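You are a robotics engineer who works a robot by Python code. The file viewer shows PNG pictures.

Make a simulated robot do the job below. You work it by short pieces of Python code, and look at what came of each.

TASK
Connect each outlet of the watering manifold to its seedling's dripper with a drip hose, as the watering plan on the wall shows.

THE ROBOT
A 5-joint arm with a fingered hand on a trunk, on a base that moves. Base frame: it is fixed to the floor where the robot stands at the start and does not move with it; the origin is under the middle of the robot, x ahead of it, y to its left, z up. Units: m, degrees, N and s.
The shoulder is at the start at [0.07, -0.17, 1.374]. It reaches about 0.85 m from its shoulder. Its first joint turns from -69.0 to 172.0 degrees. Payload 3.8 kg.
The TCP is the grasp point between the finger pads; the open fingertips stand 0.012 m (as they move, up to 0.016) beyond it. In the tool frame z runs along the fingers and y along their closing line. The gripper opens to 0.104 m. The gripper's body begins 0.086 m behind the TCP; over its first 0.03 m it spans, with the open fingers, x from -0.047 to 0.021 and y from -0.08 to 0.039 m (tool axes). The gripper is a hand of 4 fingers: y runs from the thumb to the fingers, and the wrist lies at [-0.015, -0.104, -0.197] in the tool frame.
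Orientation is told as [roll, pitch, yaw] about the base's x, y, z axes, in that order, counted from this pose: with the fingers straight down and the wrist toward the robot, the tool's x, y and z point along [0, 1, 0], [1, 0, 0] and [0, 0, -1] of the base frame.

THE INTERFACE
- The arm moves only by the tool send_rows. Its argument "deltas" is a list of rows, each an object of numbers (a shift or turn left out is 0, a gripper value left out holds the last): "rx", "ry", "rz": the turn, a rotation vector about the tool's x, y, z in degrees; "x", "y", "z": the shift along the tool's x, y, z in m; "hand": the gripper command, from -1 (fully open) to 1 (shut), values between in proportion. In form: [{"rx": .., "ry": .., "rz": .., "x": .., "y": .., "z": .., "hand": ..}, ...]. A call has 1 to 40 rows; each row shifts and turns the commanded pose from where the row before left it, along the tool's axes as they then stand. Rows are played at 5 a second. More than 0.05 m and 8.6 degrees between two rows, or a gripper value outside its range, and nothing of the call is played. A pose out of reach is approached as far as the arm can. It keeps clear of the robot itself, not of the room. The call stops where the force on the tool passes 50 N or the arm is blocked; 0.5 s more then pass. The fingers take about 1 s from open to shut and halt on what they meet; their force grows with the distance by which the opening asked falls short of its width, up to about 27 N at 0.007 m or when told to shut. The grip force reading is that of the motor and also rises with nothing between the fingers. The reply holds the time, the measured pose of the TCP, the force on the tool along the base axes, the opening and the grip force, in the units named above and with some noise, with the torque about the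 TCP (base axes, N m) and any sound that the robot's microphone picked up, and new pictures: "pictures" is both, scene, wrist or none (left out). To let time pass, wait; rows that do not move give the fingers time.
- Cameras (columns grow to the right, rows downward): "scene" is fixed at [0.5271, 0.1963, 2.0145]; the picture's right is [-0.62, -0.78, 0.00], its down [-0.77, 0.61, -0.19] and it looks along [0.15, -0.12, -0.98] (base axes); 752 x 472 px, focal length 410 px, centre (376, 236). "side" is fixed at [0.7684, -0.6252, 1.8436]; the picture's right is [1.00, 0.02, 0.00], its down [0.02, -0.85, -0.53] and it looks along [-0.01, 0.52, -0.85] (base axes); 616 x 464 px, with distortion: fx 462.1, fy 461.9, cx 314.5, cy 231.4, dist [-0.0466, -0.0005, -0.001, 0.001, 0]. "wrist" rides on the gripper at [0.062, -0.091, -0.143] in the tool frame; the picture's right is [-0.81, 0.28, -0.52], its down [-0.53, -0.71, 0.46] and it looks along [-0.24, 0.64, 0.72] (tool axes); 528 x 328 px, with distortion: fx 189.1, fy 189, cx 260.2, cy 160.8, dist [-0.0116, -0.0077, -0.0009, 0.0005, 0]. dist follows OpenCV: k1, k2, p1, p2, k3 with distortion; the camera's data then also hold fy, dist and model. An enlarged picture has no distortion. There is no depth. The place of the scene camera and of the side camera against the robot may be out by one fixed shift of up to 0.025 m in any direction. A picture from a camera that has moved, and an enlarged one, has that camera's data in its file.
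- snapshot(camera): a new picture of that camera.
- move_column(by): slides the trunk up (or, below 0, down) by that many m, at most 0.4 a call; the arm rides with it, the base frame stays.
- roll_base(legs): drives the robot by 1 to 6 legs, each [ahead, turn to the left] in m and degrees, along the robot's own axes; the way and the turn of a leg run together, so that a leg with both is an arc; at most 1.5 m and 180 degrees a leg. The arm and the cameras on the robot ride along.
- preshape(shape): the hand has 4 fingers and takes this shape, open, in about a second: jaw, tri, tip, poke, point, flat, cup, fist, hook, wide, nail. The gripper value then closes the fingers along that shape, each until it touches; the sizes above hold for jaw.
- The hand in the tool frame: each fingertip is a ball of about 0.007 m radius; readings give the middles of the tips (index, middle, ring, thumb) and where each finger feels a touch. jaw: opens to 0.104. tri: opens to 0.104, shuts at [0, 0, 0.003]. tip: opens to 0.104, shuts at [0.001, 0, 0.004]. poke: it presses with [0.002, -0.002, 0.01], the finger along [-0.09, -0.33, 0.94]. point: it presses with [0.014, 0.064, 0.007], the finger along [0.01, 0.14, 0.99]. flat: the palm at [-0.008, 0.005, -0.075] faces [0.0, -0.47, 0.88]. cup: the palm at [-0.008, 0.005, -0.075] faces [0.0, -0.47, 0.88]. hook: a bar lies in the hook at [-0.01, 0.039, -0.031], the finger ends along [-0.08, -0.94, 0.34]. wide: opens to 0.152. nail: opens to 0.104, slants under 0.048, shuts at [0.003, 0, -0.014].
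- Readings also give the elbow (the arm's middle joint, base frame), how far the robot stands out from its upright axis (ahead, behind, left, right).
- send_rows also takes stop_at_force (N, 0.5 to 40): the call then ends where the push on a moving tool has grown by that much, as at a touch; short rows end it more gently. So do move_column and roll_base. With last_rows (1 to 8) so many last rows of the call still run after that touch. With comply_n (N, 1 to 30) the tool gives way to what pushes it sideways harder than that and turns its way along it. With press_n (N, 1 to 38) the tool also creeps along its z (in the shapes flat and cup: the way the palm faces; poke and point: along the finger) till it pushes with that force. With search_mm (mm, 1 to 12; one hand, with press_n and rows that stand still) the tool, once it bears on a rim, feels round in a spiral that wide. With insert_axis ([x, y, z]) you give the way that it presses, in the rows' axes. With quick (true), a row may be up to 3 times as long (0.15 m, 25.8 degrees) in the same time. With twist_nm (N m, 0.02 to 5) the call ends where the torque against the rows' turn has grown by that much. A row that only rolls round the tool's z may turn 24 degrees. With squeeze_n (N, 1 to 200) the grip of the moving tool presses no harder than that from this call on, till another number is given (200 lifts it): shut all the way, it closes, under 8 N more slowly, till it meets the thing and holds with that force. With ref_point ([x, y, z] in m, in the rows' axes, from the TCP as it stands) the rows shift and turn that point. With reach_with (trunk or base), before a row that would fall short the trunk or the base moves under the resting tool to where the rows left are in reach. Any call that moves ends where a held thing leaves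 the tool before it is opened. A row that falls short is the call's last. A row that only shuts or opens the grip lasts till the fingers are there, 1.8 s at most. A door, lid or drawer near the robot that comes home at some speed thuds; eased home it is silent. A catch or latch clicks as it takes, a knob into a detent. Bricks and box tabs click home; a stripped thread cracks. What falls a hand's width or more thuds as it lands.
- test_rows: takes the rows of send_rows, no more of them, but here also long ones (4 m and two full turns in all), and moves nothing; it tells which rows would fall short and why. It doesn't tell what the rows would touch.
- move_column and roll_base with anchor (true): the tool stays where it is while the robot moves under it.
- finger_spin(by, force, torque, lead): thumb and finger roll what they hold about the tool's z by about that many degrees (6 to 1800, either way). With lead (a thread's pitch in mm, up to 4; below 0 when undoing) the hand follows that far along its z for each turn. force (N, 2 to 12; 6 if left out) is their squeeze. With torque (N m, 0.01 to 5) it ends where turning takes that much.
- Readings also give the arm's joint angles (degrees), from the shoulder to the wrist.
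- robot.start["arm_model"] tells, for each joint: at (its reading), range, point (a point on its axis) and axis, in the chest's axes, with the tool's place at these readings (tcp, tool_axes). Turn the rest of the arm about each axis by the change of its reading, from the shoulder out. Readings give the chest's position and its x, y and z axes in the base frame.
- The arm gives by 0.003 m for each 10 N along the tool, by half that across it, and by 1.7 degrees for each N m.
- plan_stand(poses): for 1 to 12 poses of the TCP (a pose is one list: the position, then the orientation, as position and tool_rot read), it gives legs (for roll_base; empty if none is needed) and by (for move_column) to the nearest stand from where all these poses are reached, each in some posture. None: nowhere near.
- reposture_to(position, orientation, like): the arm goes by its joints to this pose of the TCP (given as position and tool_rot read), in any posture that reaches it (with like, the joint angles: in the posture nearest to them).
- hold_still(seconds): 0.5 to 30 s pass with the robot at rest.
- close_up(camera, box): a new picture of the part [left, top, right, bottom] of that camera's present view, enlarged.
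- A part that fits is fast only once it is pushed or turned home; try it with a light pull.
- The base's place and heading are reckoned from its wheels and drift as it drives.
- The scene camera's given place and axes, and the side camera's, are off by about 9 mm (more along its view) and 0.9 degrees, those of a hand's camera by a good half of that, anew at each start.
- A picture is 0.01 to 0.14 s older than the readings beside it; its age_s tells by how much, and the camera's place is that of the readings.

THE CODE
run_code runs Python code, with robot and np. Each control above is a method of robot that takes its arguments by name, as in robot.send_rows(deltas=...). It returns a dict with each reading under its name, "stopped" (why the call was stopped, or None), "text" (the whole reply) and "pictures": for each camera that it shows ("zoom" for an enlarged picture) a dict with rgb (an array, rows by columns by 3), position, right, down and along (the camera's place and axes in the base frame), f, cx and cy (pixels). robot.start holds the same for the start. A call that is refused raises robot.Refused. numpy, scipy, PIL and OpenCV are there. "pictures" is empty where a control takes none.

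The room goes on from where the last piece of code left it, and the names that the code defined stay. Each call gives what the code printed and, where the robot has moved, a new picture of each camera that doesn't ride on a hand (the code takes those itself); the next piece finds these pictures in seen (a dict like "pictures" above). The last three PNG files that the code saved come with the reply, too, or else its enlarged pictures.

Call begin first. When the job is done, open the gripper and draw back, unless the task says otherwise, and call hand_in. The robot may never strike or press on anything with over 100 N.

Request:
begin()

```text
The code runs in /workdir/runs/start0.
time: 0.0
position: [0.482, -0.3655, 1.0287]
tool_rot: [0.1, 0.0, 0.0]
contact_force: [0.0, 0.6, 0.5]
moment: [0.0, 0.03, 0.02]
width: 0.1036
gripper_force: 0.2
shape: jaw
fingertips: [[0.0058, 0.058, 0.0031], [-0.0111, 0.0591, 0.0045], [-0.0275, 0.0588, 0.0011], [0.0001, -0.0587, 0.0016]]
joint angles: [-53.0, 126.6, 0.0, 111.6, 0.0, -21.6, 126.6]
elbow: [0.2502, -0.4421, 1.4744]
trunk travel left (down, up): [-0.826, 0.114]
robot x, y, heading: [-0.0007, -0.0011, 0.3]
stands out: [0.559, 0.272, 0.309, 0.518]
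chest position: [0.0002, 0.0003, 1.374]
chest axes: [[1.0, 0.0, -0.0001], [0.0, 1.0, 0.0003], [0.0001, -0.0003, 1.0]]
at 0 s; pictures: scene, side
```

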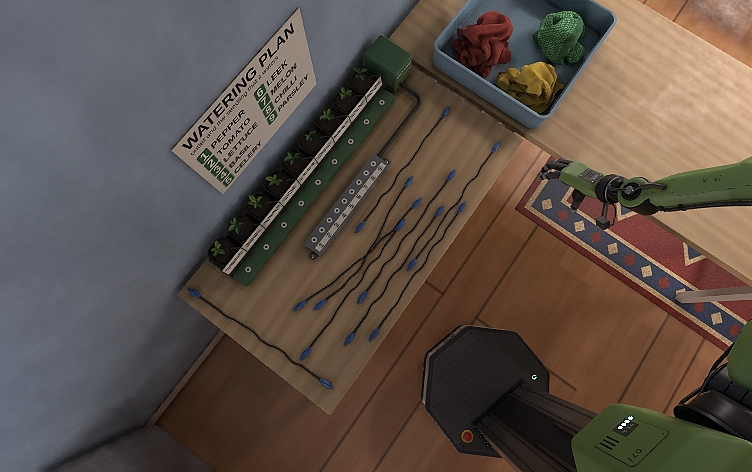

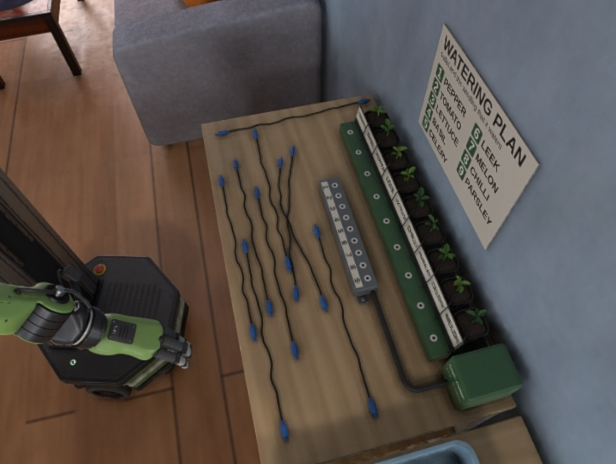

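```python
import numpy as np, cv2, json
from PIL import Image
print({k:v for k,v in robot.start.items() if k not in('pictures','text')})
for k,p in robot.start['pictures'].items(): print(k,{a:b for a,b in p.items() if a!='rgb'})
def save(p,name): Image.fromarray(p['rgb'] if isinstance(p,dict) else p).save(name)
r=robot.close_up(camera='scene',box=[190,30,430,300]); save(r['pictures']['zoom'],'a.png');print({a:b for a,b in r['pictures']['zoom'].items() if a!='rgb'}, r['pictures']['zoom']['rgb'].shape)
r=robot.close_up(camera='side',box=[300,90,520,380]); save(r['pictures']['zoom'],'b.png')
r=robot.snapshot(camera='wrist'); save(r['pictures']['wrist'],'c.png')
```

```text
{'stopped': None, 'time': 0.0, 'position': [0.482, -0.3655, 1.0287], 'tool_rot': [0.1, 0.0, 0.0], 'contact_force': [0.0, 0.6, 0.5], 'moment': [0.0, 0.03, 0.02], 'width': 0.1036, 'gripper_force': 0.2, 'shape': 'jaw', 'fingertips': [[0.0058, 0.058, 0.0031], [-0.0111, 0.0591, 0.0045], [-0.0275, 0.0588, 0.0011], [0.0001, -0.0587, 0.0016]], 'joint angles': [-53.0, 126.6, 0.0, 111.6, 0.0, -21.6, 126.6], 'elbow': [0.2502, -0.4421, 1.4744], 'trunk travel left (down, up)': [-0.826, 0.114], 'robot x, y, heading': [-0.0007, -0.0011, 0.3], 'stands out': [0.559, 0.272, 0.309, 0.518], 'chest position': [0.0002, 0.0003, 1.374], 'chest axes': [[1.0, 0.0, -0.0001], [0.0, 1.0, 0.0003], [0.0001, -0.0003, 1.0]], 'arm_model': {'at': [-52.99, 126.61, 0.0, 111.58, 0.0, -21.57, 126.62], 'range': [[-66.0, 170.0], [-23.0, 147.0], [0.0, 0.0], [2.0, 144.0], [0.0, 0.0], [-115.0, 115.0], [-172.0, 172.0]], 'point': [[0.0699, -0.1001, 0.0001], [0.0699, -0.1692, 0.0001], [0.1184, -0.251, 0.0367], [0.2495, -0.4417, 0.0984], [0.304, -0.4371, 0.0203], [0.3782, -0.3803, -0.1483], [0.4113, -0.3803, -0.1923]], 'axis': [[0.0, -1.0, 0.0003], [-0.602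, 0.0002, 0.7985], [0.0, 0.0, 0.0], [0.641, 0.5965, 0.4831], [0.0, 0.0, 0.0], [0.641, 0.5965, 0.4831], [0.602, -0.0001, -0.7985]], 'slides': [False, False, False, False, False, False, False], 'tcp': [0.4827, -0.3653, -0.3456], 'tool_axes': [[0.0, 1.0, -0.0002], [1.0, 0.0, 0.0002], [0.0002, -0.0002, -1.0]]}}
scene {'position': array([0.5271, 0.1963, 2.0145]), 'right': array([-0.6215, -0.7834,  0.    ]), 'down': array([-0.7688,  0.61  , -0.1919]), 'along': array([ 0.1504, -0.1193, -0.9814]), 'f': 410.1, 'cx': 376.0, 'cy': 236.0, 'age_s': 0.03}
wrist {'position': array([ 0.3905, -0.3051,  1.1707]), 'right': array([ 0.2767, -0.8096,  0.5178]), 'down': array([-0.7126, -0.5343, -0.4546]), 'along': array([ 0.6446, -0.2432, -0.7248]), 'f': 189.1, 'cx': 260.2, 'cy': 160.8, 'fy': 189.0, 'dist': array([-0.0116, -0.0077, -0.0009,  0.0005,  0.    ]), 'model': 'radial', 'age_s': 0.045}
side {'position': array([ 0.7684, -0.6252,  1.8436]), 'right': array([0.9997, 0.0241, 0.    ]), 'down': array([ 0.0205, -0.8508, -0.5251]), 'along': array([-0.0126,  0.5249, -0.8511]), 'f': 462.1, 'cx': 314.5, 'cy': 231.4, 'fy': 461.9, 'dist': array([-0.0466, -0.0005, -0.001 ,  0.001 ,  0.    ]), 'model': 'radial', 'age_s': 0.05}
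{'position': array([0.5271, 0.1963, 2.0145]), 'right': array([-0.6215, -0.7834,  0.    ]), 'down': array([-0.7688,  0.61  , -0.1919]), 'along': array([ 0.1504, -0.1193, -0.9814]), 'f': 717.0, 'cx': 491.4, 'cy': 360.1, 'age_s': 0.03} (472, 752, 3)
at 0 s; pictures: a.png, b.png, c.png
```

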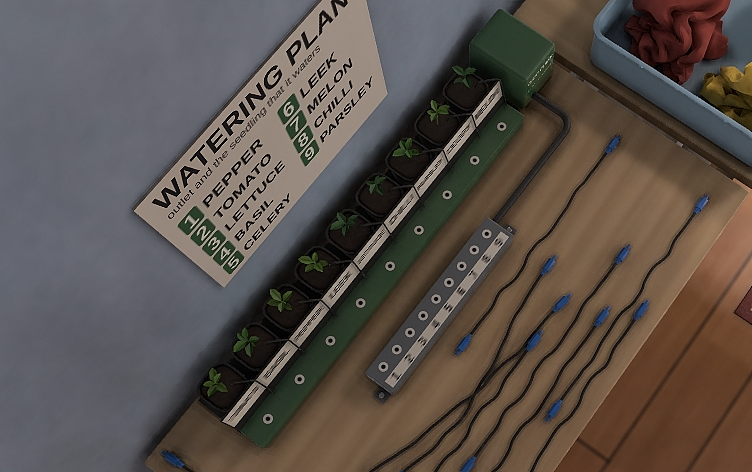

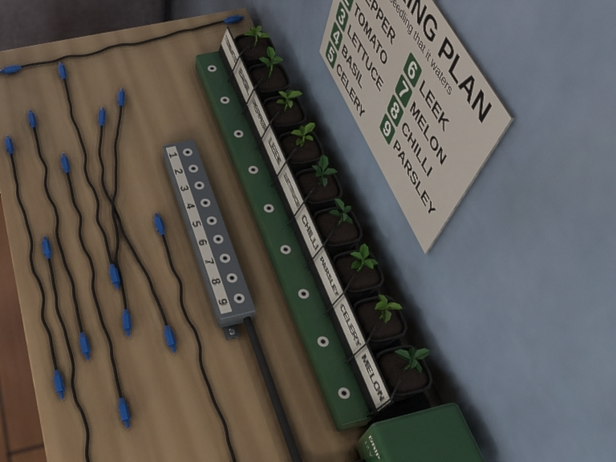

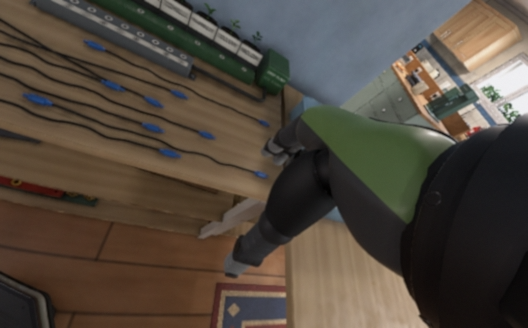

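```python
def zoom(cam,box,name=None):
    r=robot.close_up(camera=cam,box=box); p=r['pictures']['zoom']
    if name: save(p,name)
    return p
zoom('side',[335,100,435,200],'a.png')
zoom('side',[355,170,455,270],'b.png')
zoom('scene',[205,180,305,290],'c.png')
```

```text
at 0 s; pictures: a.png, b.png, c.png
```

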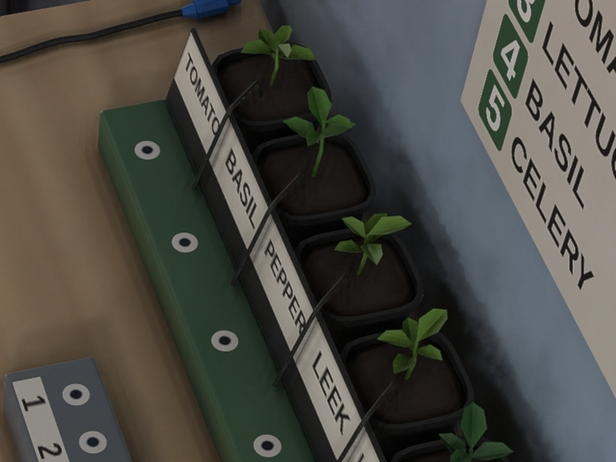

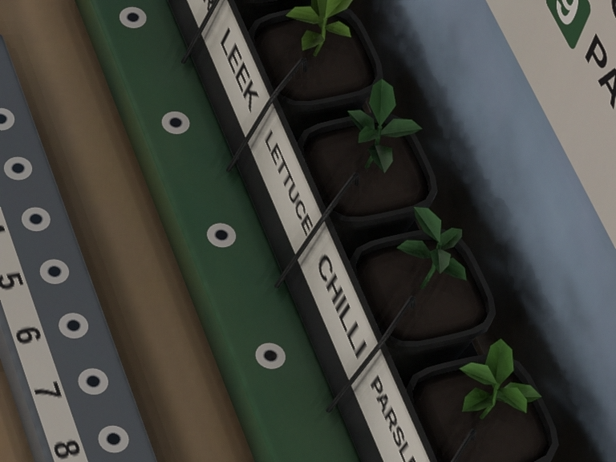

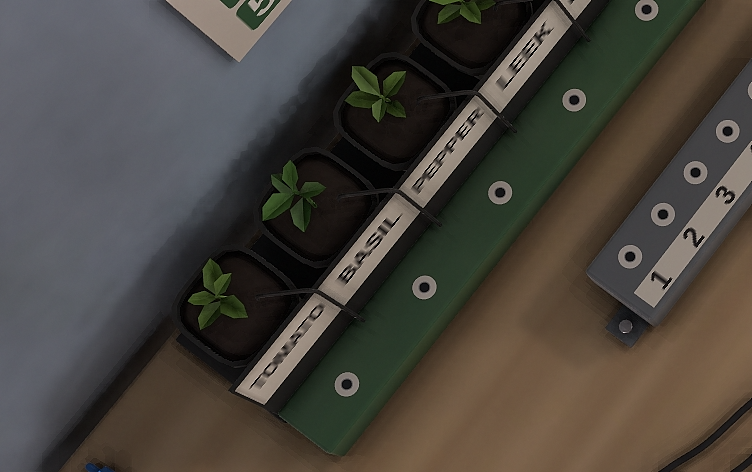

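```python
zoom('side',[240,280,345,365],'a.png')
zoom('side',[330,240,450,360],'b.png')
zoom('scene',[280,260,400,360],'c.png')
```

```text
at 0 s; pictures: a.png, b.png, c.png
```

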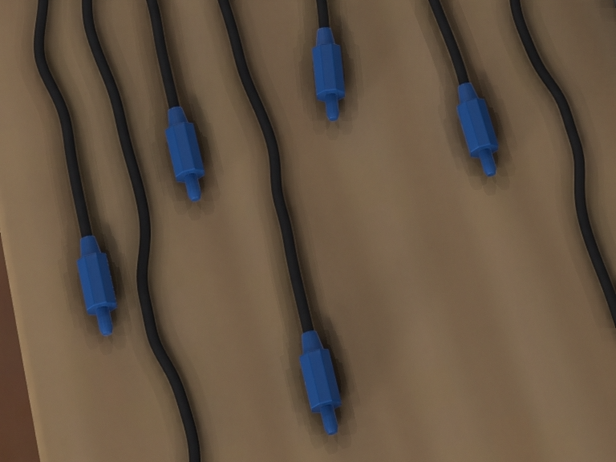

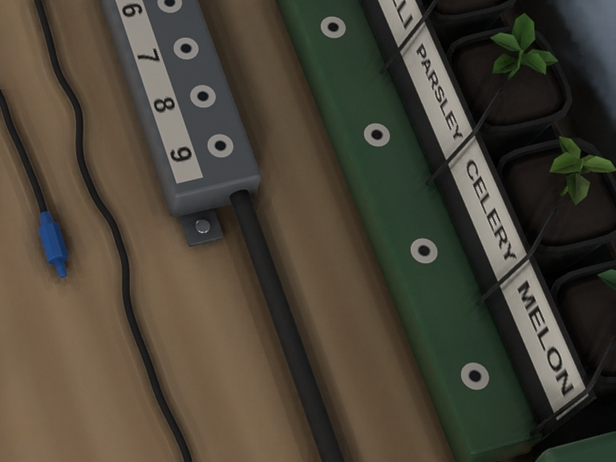

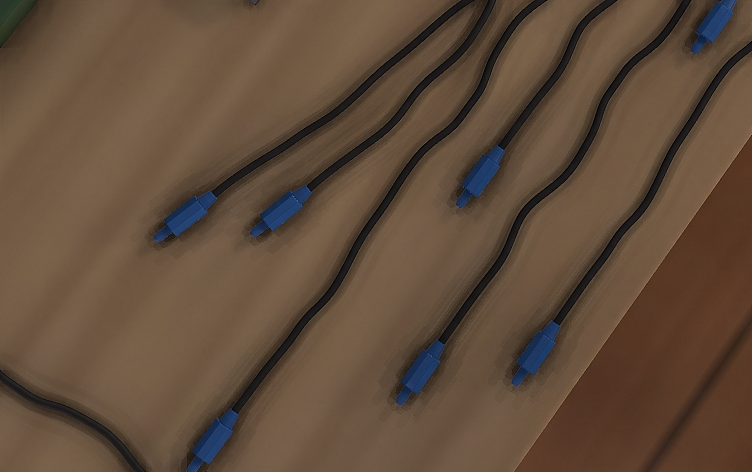

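```python
import time, os
from scipy.spatial.transform import Rotation as Rot
from scipy.optimize import least_squares
np.set_printoptions(precision=4,suppress=True,linewidth=160)
zoom('scene',[165,0,325,200],'a.png')
t=time.time()
p=zoom('scene',[300,205,363,268],'b.png'); print(time.time()-t, p['f'],p['cx'],p['cy'])
p=zoom('side',[310,175,387,233],'c.png'); print(p['f'],p['cx'],p['cy'],p['rgb'].shape)
print([m for m in dir(robot) if not m.startswith('_')])
print(robot.start['text'])
```

```text
1.4646949768066406 3072.7 709.4 232.3
3672.3 37.2 448.9 (462, 616, 3)
['Refused', 'start']
time: 0.0
position: [0.482, -0.3655, 1.0287]
tool_rot: [0.1, 0.0, 0.0]
contact_force: [0.0, 0.6, 0.5]
moment: [0.0, 0.03, 0.02]
width: 0.1036
gripper_force: 0.2
shape: jaw
fingertips: [[0.0058, 0.058, 0.0031], [-0.0111, 0.0591, 0.0045], [-0.0275, 0.0588, 0.0011], [0.0001, -0.0587, 0.0016]]
joint angles: [-53.0, 126.6, 0.0, 111.6, 0.0, -21.6, 126.6]
elbow: [0.2502, -0.4421, 1.4744]
trunk travel left (down, up): [-0.826, 0.114]
robot x, y, heading: [-0.0007, -0.0011, 0.3]
stands out: [0.559, 0.272, 0.309, 0.518]
chest position: [0.0002, 0.0003, 1.374]
chest axes: [[1.0, 0.0, -0.0001], [0.0, 1.0, 0.0003], [0.0001, -0.0003, 1.0]]
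at 0 s; pictures: a.png, b.png, c.png
```

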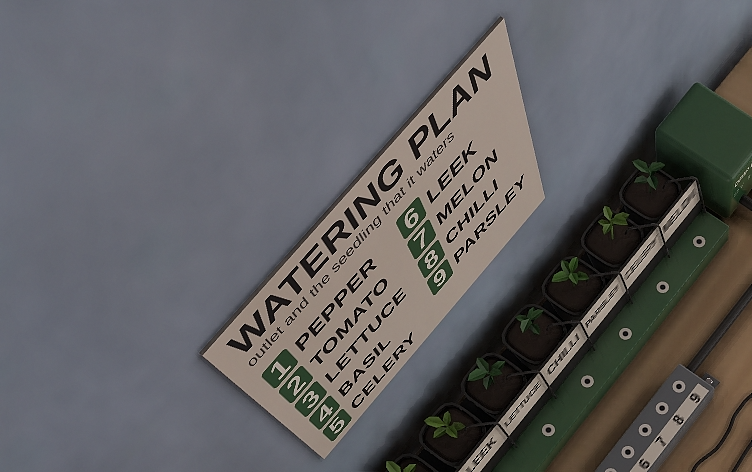

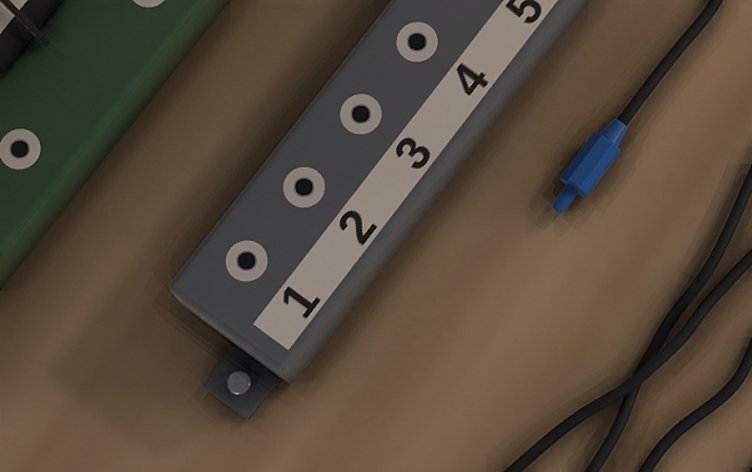

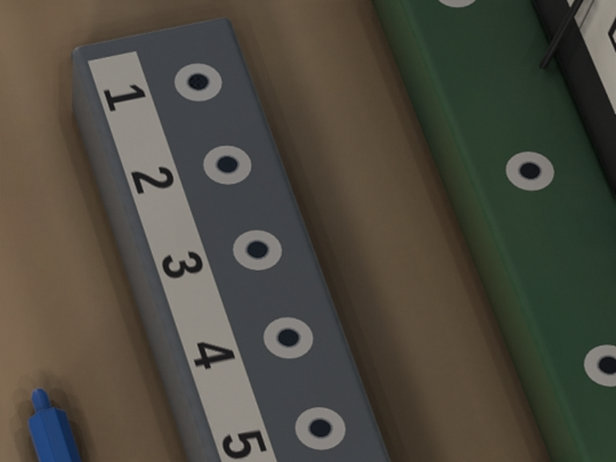

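```python
C0={k:{a:b for a,b in p.items() if a!='rgb'} for k,p in robot.start['pictures'].items()}
SZ={'scene':(752,472),'side':(616,464),'wrist':(528,328)}
def Rm(p): return np.array([p['right'],p['down'],p['along']])
def nrm(p,uv):
    uv=np.array(uv,float).reshape(-1,2)
    if 'dist' in p and p['dist'] is not None:
        K=np.array([[p['f'],0,p['cx']],[0,p.get('fy',p['f']),p['cy']],[0,0,1]])
        return cv2.undistortPoints(uv.reshape(-1,1,2),K,np.array(p['dist'])).reshape(-1,2)
    return (uv-[p['cx'],p['cy']])/p['f']
def pix(p,n):
    n=np.array(n,float).reshape(-1,2)
    if 'dist' in p and p['dist'] is not None:
        K=np.array([[p['f'],0,p['cx']],[0,p.get('fy',p['f']),p['cy']],[0,0,1]])
        return cv2.projectPoints(np.c_[n,np.ones(len(n))],np.zeros(3),np.zeros(3),K,np.array(p['dist']))[0].reshape(-1,2)
    return n*p['f']+[p['cx'],p['cy']]
CAM={k:(np.array(C0[k]['position']),Rot.from_matrix(Rm(C0[k])).as_matrix()) for k in ('scene','side')}
def pn(cam,X):
    o,R=CAM[cam] if isinstance(cam,str) else cam
    q=(np.array(X,float).reshape(-1,3)-o)@R.T
    return q[:,:2]/q[:,2:]
def ray(cam,n):
    o,R=CAM[cam] if isinstance(cam,str) else cam
    d=R.T@np.r_[n,1]; return o,d/np.linalg.norm(d)
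def tri(rays):
    A=np.zeros((3,3));b=np.zeros(3)
    for o,d in rays:
        M=np.eye(3)-np.outer(d,d);A+=M;b+=M@o
    X=np.linalg.solve(A,b)
    return X,max(np.linalg.norm(np.cross(X-o,d)) for o,d in rays)
def onz(cam,n,z):
    o,d=ray(cam,n); return o+d*(z-o[2])/d[2]
def zoom_px(cam,uv,k=6,name=None):
    W,H=SZ[cam]; w,h=W/k/2,H/k/2
    u=min(max(uv[0],w),W-w); v=min(max(uv[1],h),H-h)
    return zoom(cam,[float(u-w),float(v-h),float(u+w),float(v+h)],name)
def zoom_at(cam,X,k=6,name=None):
    return zoom_px(cam,pix(C0[cam],pn(cam,X))[0],k,name)
def rings(p):
    g=p['rgb'].astype(float); mn=g.min(2)
    out=[]
    m=(mn>100).astype(np.uint8)
    cs,h=cv2.findContours(m,cv2.RETR_CCOMP,cv2.CHAIN_APPROX_NONE)
    for i,c in enumerate(cs):
        if h[0][i][3]!=-1 or h[0][i][2]==-1 or len(c)<30: continue
        (x,y),(a,b),t=cv2.fitEllipse(c)
        A=cv2.contourArea(c)
        if abs(A/(np.pi*a*b/4)-1)<0.03 and 20<a<70 and b<80:
            ci=cs[h[0][i][2]]
            if len(ci)<8: continue
            (x2,y2),(a2,b2),_=cv2.fitEllipse(ci)
            if np.hypot(x-x2,y-y2)<2: out.append((x,y,a,b,a2,b2))
    return np.array(out)
Z={}
obs={'scene':[],'side':[]}
for cam,cs in (('scene',[(330,225),(365,180),(265,255),(300,205),(340,160),(375,115)]),('side',[(345,210),(360,265),(358,155),(380,205),(405,260),(425,315)])):
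    for c in cs:
        p=zoom_px(cam,c,6); Z[cam,c]=p
        rr=rings(p)
        for q in rr: obs[cam].append(np.r_[nrm(p,q[:2])[0],q[2:]/p['f']])
    o=np.array(obs[cam]); u=[]
    for q in o:
        if not any(np.linalg.norm(q[:2]-w[:2])<0.003 for w in u):
            s=o[np.linalg.norm(o[:,:2]-q[:2],axis=1)<0.003]; u.append(s.mean(0))
    obs[cam]=np.array(u); print(cam,len(u)); print(np.c_[pix(C0[cam],obs[cam][:,:2]),obs[cam][:,2:]])
```

```text
scene 18
[[314.1519 239.7499   0.0128   0.0133   0.0069   0.0071]
 [321.8126 229.9086   0.0127   0.0132   0.0069   0.0071]
 [283.8533 224.826    0.0126   0.0133   0.0069   0.0073]
 [329.3705 220.1495   0.0126   0.0131   0.0068   0.0071]
 [336.8741 210.513    0.0125   0.0131   0.0067   0.007 ]
 [301.1333 203.2513   0.0124   0.0131   0.0069   0.0072]
 [344.3145 200.9796   0.0124   0.013    0.0066   0.0069]
 [351.6647 191.5114   0.0123   0.013    0.0065   0.0068]
 [358.9316 182.1613   0.0122   0.0128   0.0065   0.0069]
 [317.9937 182.1641   0.0122   0.0129   0.0065   0.0069]
 [366.129  172.8984   0.0121   0.0128   0.0063   0.0067]
 [373.2689 163.7222   0.012    0.0127   0.0062   0.0068]
 [334.4959 161.5504   0.0119   0.0126   0.0065   0.0068]
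 [248.1439 269.4955   0.013    0.0138   0.0071   0.0075]
 [266.2217 246.9116   0.0127   0.0136   0.007    0.0074]
 [350.6276 141.3621   0.0116   0.0126   0.0063   0.0067]
 [366.4045 121.6446   0.0114   0.0125   0.0061   0.0067]
 [381.8478 102.3159   0.0111   0.0122   0.0061   0.0067]]
side 18
[[354.1736 240.5282   0.0116   0.0137   0.0058   0.0069]
 [350.0355 228.7791   0.0112   0.0134   0.0057   0.0067]
 [386.3037 220.8667   0.0107   0.0132   0.0055   0.0068]
 [346.031  217.3794   0.0109   0.0132   0.0055   0.0066]
 [342.1239 206.3332   0.0105   0.013    0.0054   0.0065]
 [376.3717 196.3992   0.01     0.0127   0.0053   0.0065]
 [338.349  195.6144   0.0102   0.0127   0.0051   0.0065]
 [334.6821 185.239    0.0099   0.0126   0.0051   0.0064]
 [367.0822 173.5547   0.0093   0.0122   0.005    0.0063]
 [367.4182 278.1042   0.0128   0.0145   0.0063   0.007 ]
 [408.3092 275.1779   0.0124   0.0145   0.0062   0.0073]
 [362.8597 265.1683   0.0124   0.0142   0.0062   0.007 ]
 [358.4568 252.6462   0.012    0.014    0.006    0.0069]
 [396.9306 247.0719   0.0115   0.0138   0.0059   0.0069]
 [358.3626 152.1728   0.0088   0.0117   0.0047   0.0061]
 [350.1782 132.0908   0.0082   0.0114   0.0045   0.006 ]
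 [433.5734 337.8815   0.014    0.0162   0.0069   0.0079]
 [420.4874 305.3782   0.0133   0.0153   0.0065   0.0073]]
at 0 s; pictures: 023_zoom.png, 024_zoom.png, 025_zoom.png
```

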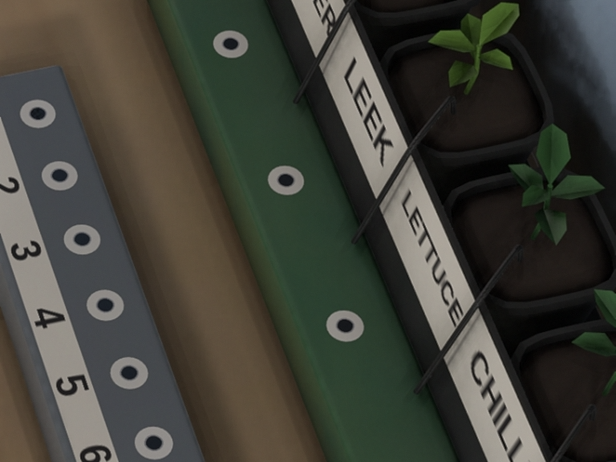

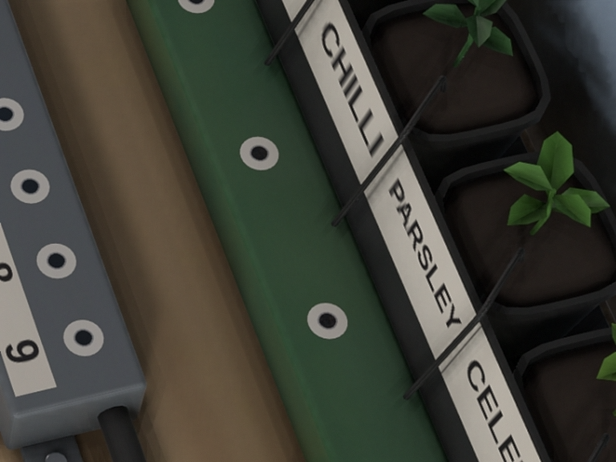

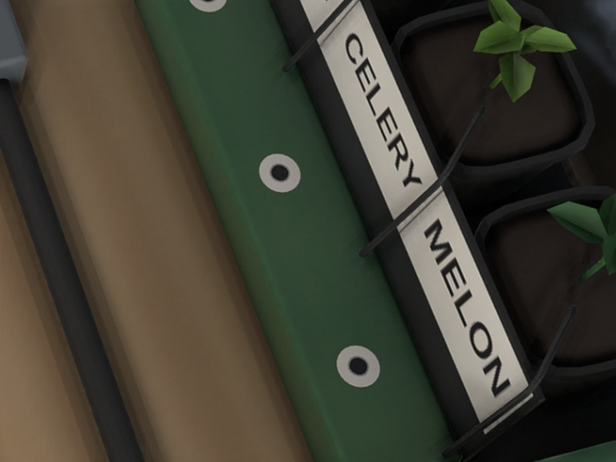

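```python
def split(cam):
    o=obs[cam]; P=np.array([onz(cam,q[:2],0.8) for q in o])
    s=P[:,0]+0.22*P[:,1]
    c=P[:,:2].mean(0); u,s_,vt=np.linalg.svd(P[:,:2]-c); n=vt[1]*np.sign(vt[1][0]); s=(P[:,:2]-c)@n
    M=[i for i in np.argsort(-P[:,1]) if s[i]<0]; D=[i for i in np.argsort(-P[:,1]) if s[i]>0]
    return o[M+D][:,:2]
SO={c:split(c) for c in obs}
SK=[]
for i in range(18):
    X,e=tri([ray(c,SO[c][i]) for c in SO]); SK.append(X); print(i,X,round(e,4))
SK=np.array(SK)
print(np.linalg.norm(np.diff(SK,axis=0),axis=1))
def bluemask(rgb):
    g=rgb.astype(float); return ((g[...,2]>g[...,0]*1.7+8)&(g[...,2]>g[...,1]*1.25)&(g[...,2]>45)).astype(np.uint8)
for cam in ('scene','side'):
    m=bluemask(robot.start['pictures'][cam]['rgb'])
    n,l,st,ce=cv2.connectedComponentsWithStats(m)
    print(cam)
    for i in range(1,n):
        if 15<st[i,4]<300: print(ce[i],st[i,4],onz(cam,nrm(C0[cam],ce[i])[0],SK[0,2]-0.03))
```

```text
0 [0.8168 0.1994 0.7715] 0.01
1 [0.8272 0.1623 0.7713] 0.0098
2 [0.8376 0.1253 0.771 ] 0.0096
3 [0.848  0.0883 0.7706] 0.0094
4 [0.8584 0.0513 0.7701] 0.0092
5 [0.8688 0.0143 0.7697] 0.009
6 [ 0.8793 -0.0227  0.7691] 0.0088
7 [ 0.8897 -0.0598  0.7685] 0.0086
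8 [ 0.9002 -0.0969  0.7678] 0.0083
9 [0.8663 0.4107 0.7729] 0.0111
10 [0.8894 0.3277 0.7726] 0.0105
11 [0.9126 0.2449 0.7723] 0.01
12 [0.9358 0.1621 0.7718] 0.0094
13 [0.9591 0.0793 0.7708] 0.0089
14 [ 0.9825 -0.0034  0.7696] 0.0083
15 [ 1.0061 -0.0863  0.7681] 0.0078
16 [ 1.0298 -0.1693  0.7662] 0.0072
17 [ 1.0537 -0.2526  0.764 ] 0.0067
[0.0384 0.0384 0.0384 0.0384 0.0385 0.0384 0.0385 0.0386 0.5088 0.0862 0.086  0.086  0.086  0.086  0.0862 0.0863 0.0867]
scene
[444.3684 112.6842] 19 [ 0.9101 -0.4008  0.7415]
[495.1111 146.7222] 18 [ 0.713  -0.4535  0.7415]
[450.2609 175.3478] 23 [ 0.7295 -0.273   0.7415]
[407.8636 181.6818] 22 [ 0.7986 -0.1512  0.7415]
[415.6296 203.1111] 27 [ 0.7274 -0.1251  0.7415]
[460.6364 207.5   ] 22 [ 0.6264 -0.2289  0.7415]
[438.5357 210.7857] 28 [ 0.6621 -0.1664  0.7415]
[399.9688 224.375 ] 32 [ 0.7043 -0.0416  0.7415]
[359.8276 226.069 ] 29 [0.7793 0.0619 0.7415]
[411.2812 264.2188] 32 [0.5834 0.0111 0.7415]
[193.5758 292.4848] 33 [0.9325 0.5919 0.7415]
[361.8182 296.4848] 33 [0.6008 0.1935 0.7415]
[320.1176 303.7647] 34 [0.6628 0.3072 0.7415]
[299.5 305. ] 34 [0.6991 0.3589 0.7415]
[373.8235 333.6176] 34 [0.4907 0.2336 0.7415]
[349.0556 338.1667] 36 [0.5267 0.3004 0.7415]
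[305.2222 352.5556] 36 [0.5752 0.4289 0.7415]
[325.5 383.1] 30 [0.4679 0.4338 0.7415]
side
[362.9  100.95] 20 [0.9042 0.5808 0.7415]
[222.6667 132.4286] 21 [0.445  0.4245 0.7415]
[254.9444 134.1111] 18 [0.5507 0.4192 0.7415]
[292.1429 150.619 ] 21 [0.6745 0.3514 0.7415]
[235.8824 164.5882] 17 [0.5037 0.2908 0.7415]
[280. 163.] 19 [0.6395 0.3001 0.7415]
[221.2174 180.5652] 23 [0.4665 0.2278 0.7415]
[256.6296 192.8148] 27 [0.5777 0.1845 0.7415]
[316.5455 231.1515] 33 [0.7578 0.0555 0.7415]
[244.8947 246.1579] 38 [0.5617 0.0022 0.7415]
[288.3462 263.6154] 52 [ 0.6842 -0.0489  0.7415]
[295.6444 293.0222] 45 [ 0.7077 -0.1344  0.7415]
[323.3137 303.0196] 51 [ 0.7798 -0.1605  0.7415]
[268.9583 307.0208] 48 [ 0.6414 -0.175   0.7415]
[252.7778 331.5556] 54 [ 0.606  -0.2411  0.7415]
[294.2105 349.6667] 57 [ 0.7109 -0.2842  0.7415]
[372.2368 407.0789] 76 [ 0.8951 -0.4141  0.7415]
[283.6875 429.975 ] 80 [ 0.6956 -0.4683  0.7415]
at 0 s; pictures: none, as the robot has not moved
```

```python
AM=robot.start['arm_model']; JI=[0,1,3,5,6]
AX=np.array(AM['axis'])[JI]; AX/=np.linalg.norm(AX,axis=1)[:,None]; PT=np.array(AM['point'])[JI]; Q0=np.array(AM['at'])[JI]; RG=np.array(AM['range'])[JI]
TCP0=np.array(AM['tcp']); TR0=Rot.from_matrix(np.array(AM['tool_axes']).T).as_matrix()
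def rod(a,t):
    K=np.array([[0,-a[2],a[1]],[a[2],0,-a[0]],[-a[1],a[0],0]]); return np.eye(3)+np.sin(t)*K+(1-np.cos(t))*K@K
def fk(q,full=False):
    R=np.eye(3);t=np.zeros(3);pts=[];axs=[]
    for i in range(5):
        pts.append(R@PT[i]+t); axs.append(R@AX[i])
        Ri=rod(AX[i],np.radians(q[i]-Q0[i])); t=R@(PT[i]-Ri@PT[i])+t; R=R@Ri
    if full: return R@TCP0+t,R@TR0,np.array(pts),np.array(axs)
    return R@TCP0+t,R@TR0
RB=np.array([[0,1,0],[1,0,0],[0,0,-1.]]).T
def rpy2R(r): return Rot.from_euler('xyz',r,degrees=True).as_matrix()@RB
def R2rpy(R): return Rot.from_matrix(R@RB.T).as_euler('xyz',degrees=True)
for q in ([0,0,0,0,0],[0,0,90,0,0],[0,90,0,0,0],Q0):
    p,R,pts,axs=fk(q,True); print(q,p,'\n',pts,'\n',R.T)
def brief(r):
    print({k:r[k] for k in r if k not in('pictures','text','chest axes','stands out','arm_model')})
r=robot.preshape(shape='tip'); brief(r); print(r['text'])
zoom('scene',[520,130,646,209],'a.png'); zoom('side',[110,300,213,377],'b.png'); r=robot.snapshot(camera='wrist'); save(r['pictures']['wrist'],'c.png')
for uv in [(332,413),(523,140),(180,292),(545,130),(752,287)]: print(uv,onz('scene',nrm(C0['scene'],uv)[0],0.74))
for uv in [(422,400),(423,358),(465,326),(520,335),(548,368)]: print(uv,onz('scene',nrm(C0['scene'],uv)[0],0.2))
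```

```text
[0, 0, 0, 0, 0] [ 0.0347 -0.1544 -0.8433] 
 [[ 0.0699 -0.1001  0.0001]
 [ 0.0699 -0.1692  0.0001]
 [ 0.0996 -0.1694 -0.3394]
 [ 0.0699 -0.1694 -0.6228]
 [ 0.07   -0.1693 -0.6779]] 
 [[-0.0002  1.     -0.0004]
 [ 0.7986 -0.0001 -0.6019]
 [-0.6019 -0.0004 -0.7986]]
[0, 0, 90, 0, 0] [ 0.6035 -0.1542 -0.4044] 
 [[ 0.0699 -0.1001  0.0001]
 [ 0.0699 -0.1692  0.0001]
 [ 0.0996 -0.1694 -0.3394]
 [ 0.383  -0.1693 -0.3691]
 [ 0.4381 -0.1692 -0.3691]] 
 [[ 0.0001  1.     -0.0004]
 [ 0.6019  0.0003  0.7986]
 [ 0.7986 -0.0003 -0.6019]]
[0, 90, 0, 0, 0] [ 0.0347 -1.0126 -0.0147] 
 [[ 0.0699 -0.1001  0.0001]
 [ 0.0699 -0.1692  0.0001]
 [ 0.0996 -0.5087  0.0003]
 [ 0.0699 -0.7921  0.0003]
 [ 0.07   -0.8472  0.0003]] 
 [[-0.0001 -0.0004 -1.    ]
 [ 0.7986 -0.6019  0.0001]
 [-0.6019 -0.7986  0.0004]]
[-52.99 126.61 111.58 -21.57 126.62] [ 0.4827 -0.3653 -0.3456] 
 [[ 0.0699 -0.1001  0.0001]
 [ 0.0699 -0.1692  0.0001]
 [ 0.2495 -0.4417  0.0984]
 [ 0.3782 -0.3803 -0.1483]
 [ 0.4113 -0.3803 -0.1923]] 
 [[ 0.      1.     -0.0002]
 [ 1.      0.      0.0002]
 [ 0.0002 -0.0002 -1.    ]]
{'stopped': None, 'time': 0.9, 'position': [0.4819, -0.3655, 1.0286], 'tool_rot': [0.1, 0.0, 0.0], 'contact_force': [-0.1, -0.2, -0.3], 'moment': [0.0, 0.0, 0.02], 'width': 0.1033, 'gripper_force': 0.0, 'shape': 'tip', 'fingertips': [[-0.0006, 0.0581, 0.0026], [-0.0094, -0.0044, -0.0421], [-0.0248, -0.0072, -0.0499], [0.0001, -0.0587, 0.0016]], 'joint angles': [-53.0, 126.6, 0.0, 111.6, 0.0, -21.6, 126.6], 'elbow': [0.2502, -0.4421, 1.4744], 'trunk travel left (down, up)': [-0.826, 0.114], 'robot x, y, heading': [-0.0007, -0.0011, 0.3], 'chest position': [0.0001, 0.0003, 1.374]}
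time: 0.9
position: [0.4819, -0.3655, 1.0286]
tool_rot: [0.1, 0.0, 0.0]
contact_force: [-0.1, -0.2, -0.3]
moment: [0.0, 0.0, 0.02]
width: 0.1033
gripper_force: 0.0
shape: tip
fingertips: [[-0.0006, 0.0581, 0.0026], [-0.0094, -0.0044, -0.0421], [-0.0248, -0.0072, -0.0499], [0.0001, -0.0587, 0.0016]]
joint angles: [-53.0, 126.6, 0.0, 111.6, 0.0, -21.6, 126.6]
elbow: [0.2502, -0.4421, 1.4744]
trunk travel left (down, up): [-0.826, 0.114]
robot x, y, heading: [-0.0007, -0.0011, 0.3]
stands out: [0.55, 0.272, 0.309, 0.518]
chest position: [0.0001, 0.0003, 1.374]
chest axes: [[1.0, 0.0, 0.0], [0.0, 1.0, 0.0003], [0.0, -0.0003, 1.0]]
(332, 413) [0.3897 0.4694 0.74  ]
(523, 140) [ 0.6735 -0.5425  0.74  ]
(180, 292) [0.9602 0.6244 0.74  ]
(545, 130) [ 0.6542 -0.6241  0.74  ]
(752, 287) [-0.1259 -0.7694  0.74  ]
(422, 400) [0.1382 0.2594 0.2   ]
(423, 358) [0.2658 0.1481 0.2   ]
(465, 326) [ 0.2554 -0.0792  0.2   ]
(520, 335) [ 0.0796 -0.24    0.2   ]
(548, 368) [-0.0952 -0.2412  0.2   ]
at 1 s; pictures: scene, side, a.png, b.png, c.png
```

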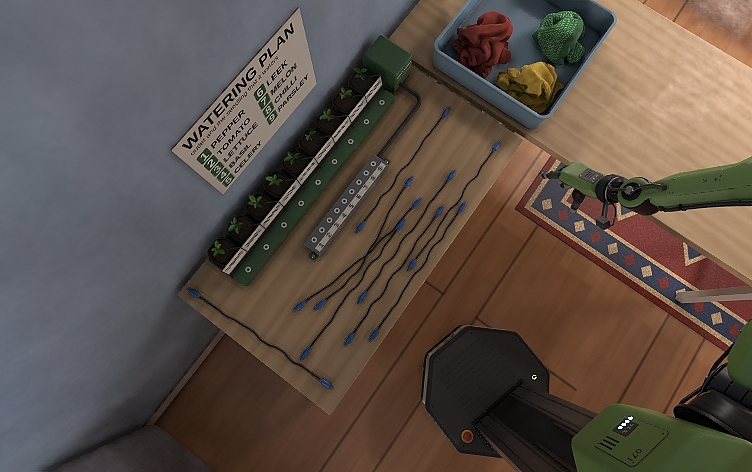

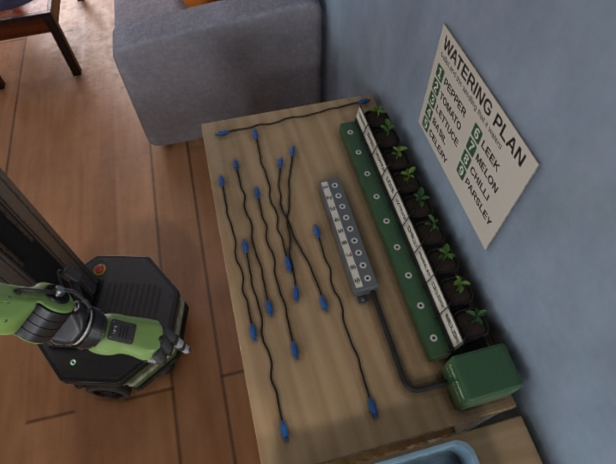

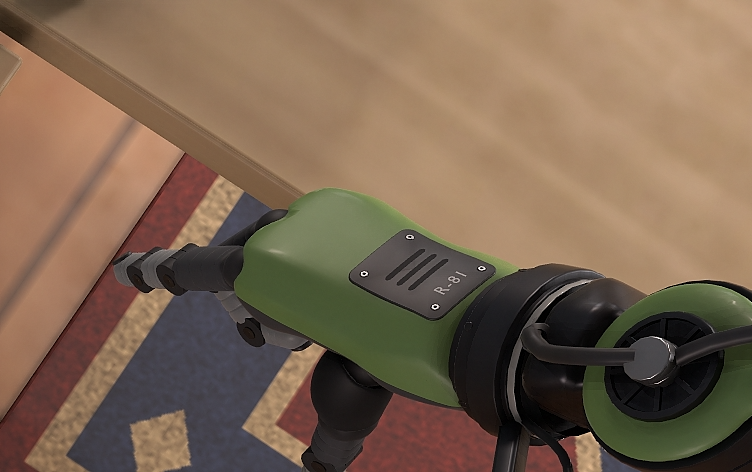

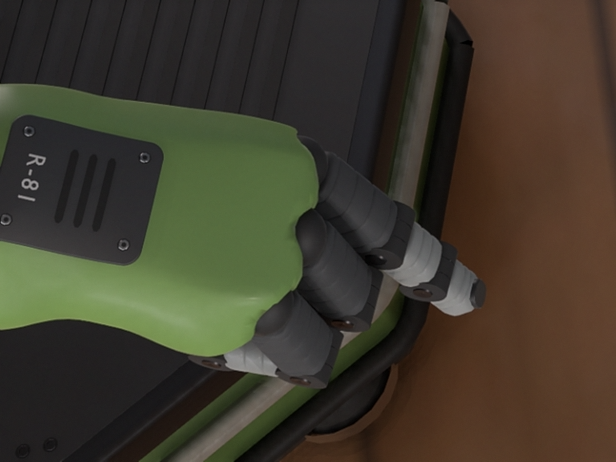

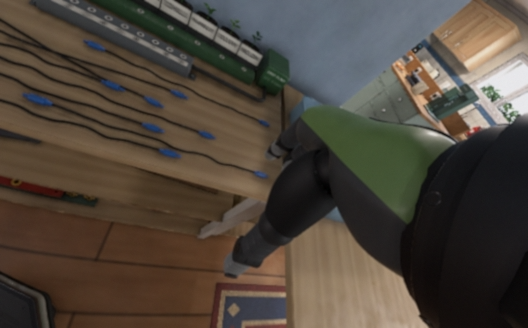

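```python
def Rz(d): return Rot.from_euler('z',d,degrees=True).as_matrix()
def fkw(q,h,base,full=False):
    Rb=Rz(base[2]); o=np.array([base[0],base[1],h])
    p,R,pts,axs=fk(q,True)
    if full: return o+Rb@p,Rb@R,o+pts@Rb.T,axs@Rb.T
    return o+Rb@p,Rb@R
J7t=TR0.T@AX[4]; W_t=TR0.T@(PT[3]-TCP0); print(J7t,W_t)
SH=PT[1].copy()
HLO,HHI=0.56,1.485
# wrist position -> q1,q2,q4 (two branches)
pz,Rz0,ptsz,axz=fk([0,0,0,0,0],True)
U0=ptsz[2]-ptsz[1]; F0=ptsz[3]-ptsz[2]
def arm3(w):
    d=w-SH; L=np.linalg.norm(d); lu=np.linalg.norm(U0); lf=np.linalg.norm(F0)
    c=(L*L-lu*lu-lf*lf)/(2*lu*lf)
    if abs(c)>1: return []
    off=np.arctan2(U0[0],-U0[2])-np.arctan2(F0[0],-F0[2])
    q4=np.arccos(c)+off
    v=U0+rod(np.array([0,-1,0.]),q4)@F0
    s=-d[1]/(-v[2])
    if abs(s)>1: return []
    out=[]
    for q2 in (np.arcsin(s),np.pi-np.arcsin(s)):
        zz=v[2]*np.cos(q2)
        q1=np.arctan2(d[0],-d[2])-np.arctan2(v[0],-zz)
        q1=(q1+np.radians(128))%(2*np.pi)-np.radians(128)
        out.append(np.degrees([q1,q2,q4]))
    return out
print(arm3(PT[3]),Q0)
def ik_h(P,R,base,h):
    Rb=Rz(base[2]); o=np.array([base[0],base[1],h]); Pl=Rb.T@(P-o); Rl=Rb.T@R
    w=Pl+Rl@W_t; j7=Rl@J7t; out=[]
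    for b,(q1,q2,q4) in enumerate(arm3(w)):
        p0,R0,pts,axs=fk([q1,q2,q4,0,0],True)
        e=np.degrees(np.arcsin(np.clip(j7@axs[3],-1,1)))
        q6=np.degrees(np.arctan2(np.cross(axs[4],j7)@axs[3],axs[4]@j7))
        p0,R0,pts,axs=fk([q1,q2,q4,q6,0],True)
        x0=R0[:,0]; x1=Rl[:,0]
        q7=np.degrees(np.arctan2(np.cross(x0,x1)@axs[4],x0@x1))
        out.append((b,e,np.array([q1,q2,q4,q6,q7])))
    return out
def margin(q): return min((q-RG[:,0]).min(),(RG[:,1]-q).min())
def ik(P,R,base,mm=3,hs=None):
    if hs is None: hs=np.linspace(0.8,HHI,36)
    sols=[]; prev={}
    for h in hs:
        cur={}
        for b,e,q in ik_h(P,R,base,h):
            cur[b]=(h,e,q)
            if b in prev and prev[b][1]*e<=0:
                h0,e0,q0=prev[b]; h1,e1=h,e
                for _ in range(4):
                    hm=h0+(h1-h0)*e0/(e0-e1+1e-12)
                    s=[x for x in ik_h(P,R,base,hm) if x[0]==b]
                    if not s: break
                    if s[0][1]*e0>0: h0,e0=hm,s[0][1]
                    else: h1,e1=hm,s[0][1]
                if s and abs(s[0][1])<0.3 and margin(s[0][2])>mm: sols.append((hm,s[0][2]))
        prev=cur
    return sols
def hv(d): return np.array([np.cos(np.radians(d)),np.sin(np.radians(d)),0])
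DN=np.array([0,0,-1.])
def toolR(head,tilt,xup):
    # tool z leans by tilt from straight down toward heading; xup=+1: tool x has an upward part
    t=np.radians(tilt); z=hv(head)*np.sin(t)+DN*np.cos(t); x=xup*(hv(head)*np.cos(t)-DN*np.sin(t))
    return np.array([x,np.cross(z,x),z]).T
print(ik(np.array([0.482,-0.3655,1.0287]),RB,(0,0,0)))
TH=15.7
def scan(P,base,tilt=45,step=15):
    for xup in (1,-1):
        s=''
        for hd in range(-180,180,step):
            so=ik(P,toolR(hd+TH,tilt,xup),base)
            so=[(h,q) for h,q in so if fkw(q,h,base,True)[2][2,2]>0.86]
            if so: s+=f" {hd}:"+'/'.join(f"{h:.2f}" for h,q in so)
        print('  xup',xup,s)
t=time.time()
for base in [(0.15,0.05,TH),(0.1,0.3,TH-30)]:
    print('base',base)
    for nm,P in (('m1',SK[0]),('m9',SK[8]),('d1',SK[9]),('d5',SK[13]),('d9',SK[17]),('L',[0.6,0.3,0.745]),('C',[0.68,0,0.745]),('R',[0.72,-0.3,0.745])):
        print(nm); scan(np.array(P)+[0,0,0.01],base)
print(time.time()-t)
```

```text
[0.0001 0.6018 0.7986] [-0.015  -0.1045 -0.1973]
[array([  1.5586,  53.4081, 111.58  ]), array([-52.9662, 126.5919, 111.58  ])] [-52.99 126.61 111.58 -21.57 126.62]
[(np.float64(1.374818335305768), array([-52.9899, 126.4377, 111.6271, -21.6029, 126.4546]))]
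base (0.15, 0.05, 15.7)
m1
  xup 1 
  xup -1 
m9
  xup 1 
  xup -1  -60:1.30
d1
  xup 1 
  xup -1 
d5
  xup 1 
  xup -1 
d9
  xup 1  15:0.90
  xup -1 
L
  xup 1 
  xup -1 
C
  xup 1 
  xup -1 
R
  xup 1  0:1.10 30:1.17 45:1.14 90:0.97
  xup -1  -90:1.11 -75:1.07/1.19 -45:1.14 -30:1.13 15:1.01 30:0.81/0.88
base (0.1, 0.3, -14.3)
m1
  xup 1 
  xup -1 
m9
  xup 1 
  xup -1 
d1
  xup 1 
  xup -1 
d5
  xup 1 
  xup -1 
d9
  xup 1 
  xup -1 
L
  xup 1 
  xup -1 
C
  xup 1 
  xup -1 
R
  xup 1 
  xup -1 
11.540865421295166
at 1 s; pictures: none, as the robot has not moved
```

```python
S0=np.array([0.0699,-0.1692,0.0001]); UX,UZ,FX,FZ=0.0297,-0.3395,-0.0297,-0.2834
LU=np.hypot(UX,UZ); LF=np.hypot(FX,FZ); OFF=np.arctan2(UX,-UZ)-np.arctan2(FX,-FZ)
def ikv(w,j7,xt,br):
    # w: (N,3) wrist in chest frame
    d=w-S0; L2=(d*d).sum(1); c=(L2-LU**2-LF**2)/(2*LU*LF)
    with np.errstate(invalid='ignore'):
        q4=np.arccos(c)+OFF
        vx=UX+FX*np.cos(q4)-FZ*np.sin(q4); vz=UZ+FX*np.sin(q4)+FZ*np.cos(q4)
        q2=np.arcsin(d[:,1]/vz)
    if br: q2=np.pi-q2
    q1=np.arctan2(d[:,0],-d[:,2])-np.arctan2(vx,-vz*np.cos(q2)); q1=(q1+2.23)%(2*np.pi)-2.23
    c1,s1,c2,s2=np.cos(q1),np.sin(q1),np.cos(q2),np.sin(q2)
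    ex=np.stack([c1,0*c1,s1],1); ey=np.stack([s1*s2,c2,-c1*s2],1); ez=np.stack([-s1*c2,s2,c1*c2],1)
    e=np.degrees(np.arcsin(np.clip(ey@j7,-1,1)))
    a=np.arctan2(ex@j7,-(ez@j7)); q6=(a-q4+np.pi)%(2*np.pi)-np.pi
    fx=ex*np.cos(a)[:,None]+ez*np.sin(a)[:,None]
    q7=np.arctan2(fx@xt,ey@xt)
    return e,np.degrees(np.stack([q1,q2,q4,q6,q7],1))
HS=np.linspace(0.85,HHI,128)
def ik(P,R,base,mm=3):
    Rb=Rz(base[2]); Pl=Rb.T@(P-[base[0],base[1],0]); Rl=Rb.T@R
    w0=Pl+Rl@W_t; j7=Rl@J7t; out=[]
    w=np.tile(w0,(len(HS),1)); w[:,2]-=HS
    for br in (0,1):
        e,q=ikv(w,j7,Rl[:,0],br)
        for i in np.nonzero((e[:-1]*e[1:]<=0))[0]:
            h=HS[i]+(HS[1]-HS[0])*e[i]/(e[i]-e[i+1]+1e-12)
            e1,q1=ikv((w0-[0,0,h])[None],j7,Rl[:,0],br)
            if abs(e1[0])<0.5 and margin(q1[0])>mm: out.append((h,q1[0]))
    return out
print(ik(np.array([0.482,-0.3655,1.0287]),RB,(0,0,0)))
NV=hv(TH); UV=hv(TH+90)
def rngs(l,step):
    o=[]
    for a in l:
        if o and a-o[-1][1]<=step: o[-1][1]=a
        else: o.append([a,a])
    return ' '.join(f"{a}..{b}" for a,b in o)
def scan(P,base,tilt=45,step=5):
    s=''
    for xup in (1,-1):
        l=[hd for hd in range(-180,180,step) if any(fkw(q,h,base,True)[2][2,2]>0.9 for h,q in ik(P,toolR(hd+TH,tilt,xup),base))]
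        s+=f" | xup{xup}: "+rngs(l,step).ljust(26)
    return s
TG=(('m1',SK[0]),('m9',SK[8]),('d1',SK[9]),('d5',SK[13]),('d9',SK[17]),('L',[0.58,0.3,0.745]),('C',[0.68,0,0.745]),('R',[0.72,-0.3,0.745]))
for nm,P in TG: print(nm,np.array(P)@NV,np.array(P)@UV)
t=time.time()
for bn,bu,bh in [(0.18,-0.1,45),(0.18,0.1,45),(0.18,-0.1,90),(0.18,0.1,90),(0.18,-0.3,70),(0.18,0.3,0),(0.18,0.3,30)]:
    b=bn*NV+bu*UV; base=(b[0],b[1],TH+bh); print('base',bn,bu,bh)
    for nm,P in TG: print(nm.ljust(3),scan(np.array(P)+[0,0,0.01],base))
print(time.time()-t)
```

```text
[(np.float64(1.3748649583103427), array([-52.9961, 126.4386, 111.6186, -21.6146, 126.4386]))]
m1 0.8403054234915596 -0.02911455179377674
m9 0.8404443120704629 -0.33684258259413025
d1 0.945117113800294 0.16100506169128104
d5 0.9447740524971795 -0.18315678888892511
d9 0.9460407459377703 -0.5282790484859592
L 0.6395413467201168 0.13185926526194272
C 0.6546303875700057 -0.18400830326358728
R 0.6119579236343056 -0.48363984503056545
base 0.18 -0.1 45
m1   | xup1: 60..70 80..80 95..95 105..135 | xup-1: -25..60                   
m9   | xup1: 60..120                    | xup-1: -120..-70 -30..45 60..60  
d1   | xup1:                            | xup-1:                           
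d5   | xup1: 20..50 65..70 105..115     | xup-1: -60..-25 25..40           
d9   | xup1: -45..10 20..20 30..55      | xup-1: -115..-90 -65..-20        
L    | xup1: 90..90                     | xup-1:                           
C    | xup1: -85..-85 80..140 170..175  | xup-1: -180..-180 -10..55        
R    | xup1: -60..-25 110..140          | xup-1: -155..-105 0..35          
base 0.18 0.1 45
m1   | xup1: 0..25 65..115 135..145     | xup-1: -80..-50 -25..35 55..80   
m9   | xup1: 5..5                       | xup-1: -155..-85                 
d1   | xup1: 55..70 95..105             | xup-1: -35..25                   
d5   | xup1: -30..25 40..85             | xup-1: -105..10 20..20           
d9   | xup1:                            | xup-1:                           
L    | xup1: -180..-135 85..130 160..175 | xup-1: -5..45 75..105            
C    | xup1: -70..-10 85..145           | xup-1: -165..-90 -10..40         
R    | xup1: -40..-25 40..40            | xup-1: -125..-115                
base 0.18 -0.1 90
m1   | xup1: -15..30                    | xup-1: -105..-55 45..70 80..80   
m9   | xup1: 0..5                       | xup-1: -85..-85                  
d1   | xup1: -10..50 90..125            | xup-1: -85..-25 -5..55           
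d5   | xup1: 15..25 80..90              | xup-1: -70..-65 0..15            
d9   | xup1:                            | xup-1: -75..-75                  
L    | xup1: -180..-165 -35..-35 125..175 | xup-1: -130..-125 35..95         
C    | xup1: -25..0 155..165            | xup-1: -110..-85 55..65          
R    | xup1:                            | xup-1: -110..-110                
base 0.18 0.1 90
m1   | xup1: 0..10                      | xup-1: -90..-75                  
m9   | xup1: 5..5                       | xup-1: -85..-80                  
d1   | xup1: 35..35 95..95 120..120     | xup-1: -130..-130 -80..-50       
d5   | xup1: 15..35                     | xup-1: -70..-45                  
d9   | xup1:                            | xup-1:                           
L    | xup1: -25..-10 140..170          | xup-1: -115..-70 45..70          
C    | xup1: -20..-15                   | xup-1: -105..-105                
R    | xup1:                            | xup-1:                           
base 0.18 -0.3 70
m1   | xup1: 60..120 140..155           | xup-1: -20..0 60..80             
m9   | xup1: -50..-40 20..25 100..160   | xup-1: -155..-155 -145..-55 5..80
d1   | xup1: 75..75 90..95              | xup-1: 5..5                      
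d5   | xup1: 5..50 75..120 135..135     | xup-1: -75..-25 -15..40 60..60   
d9   | xup1: 20..20 85..90              | xup-1: -95..-70 15..15           
L    | xup1: 105..115                   | xup-1: 15..15 35..35             
C    | xup1: -170..-160 -60..-60 105..170 | xup-1: 15..80                    
R    | xup1: -45..-15 125..145          | xup-1: -135..-100 30..45         
base 0.18 0.3 0
m1   | xup1: 30..30                     | xup-1: -60..-60                  
m9   | xup1: 0..0 20..20                | xup-1: -90..-90 -70..-70         
d1   | xup1:                            | xup-1:                           
d5   | xup1: 15..15                     | xup-1:                           
d9   | xup1:                            | xup-1:                           
L    | xup1: 80..85                     | xup-1:                           
C    | xup1: 0..50 75..95               | xup-1: -80..-65 -40..-40 -5..20  
R    | xup1: -45..-20 -5..-5            | xup-1: -125..-110 -95..-50       
base 0.18 0.3 30
m1   | xup1: -15..20 40..90 105..110    | xup-1: -95..5 30..35             
m9   | xup1: -45..-25 10..10            | xup-1: -120..-115 -70..-50       
d1   | xup1: 40..55                     | xup-1: -50..5                    
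d5   | xup1: -20..5 25..25              | xup-1: -95..-85 -65..-25         
d9   | xup1:                            | xup-1:                           
L    | xup1: -180..-180 65..125 150..175 | xup-1: -25..35                   
C    | xup1: -90..-90 -20..-15 60..100  | xup-1: -180..-100 -35..35 175..175
R    | xup1:                            | xup-1: -105..-100 -65..-65       
4.948890924453735
at 1 s; pictures: none, as the robot has not moved
```

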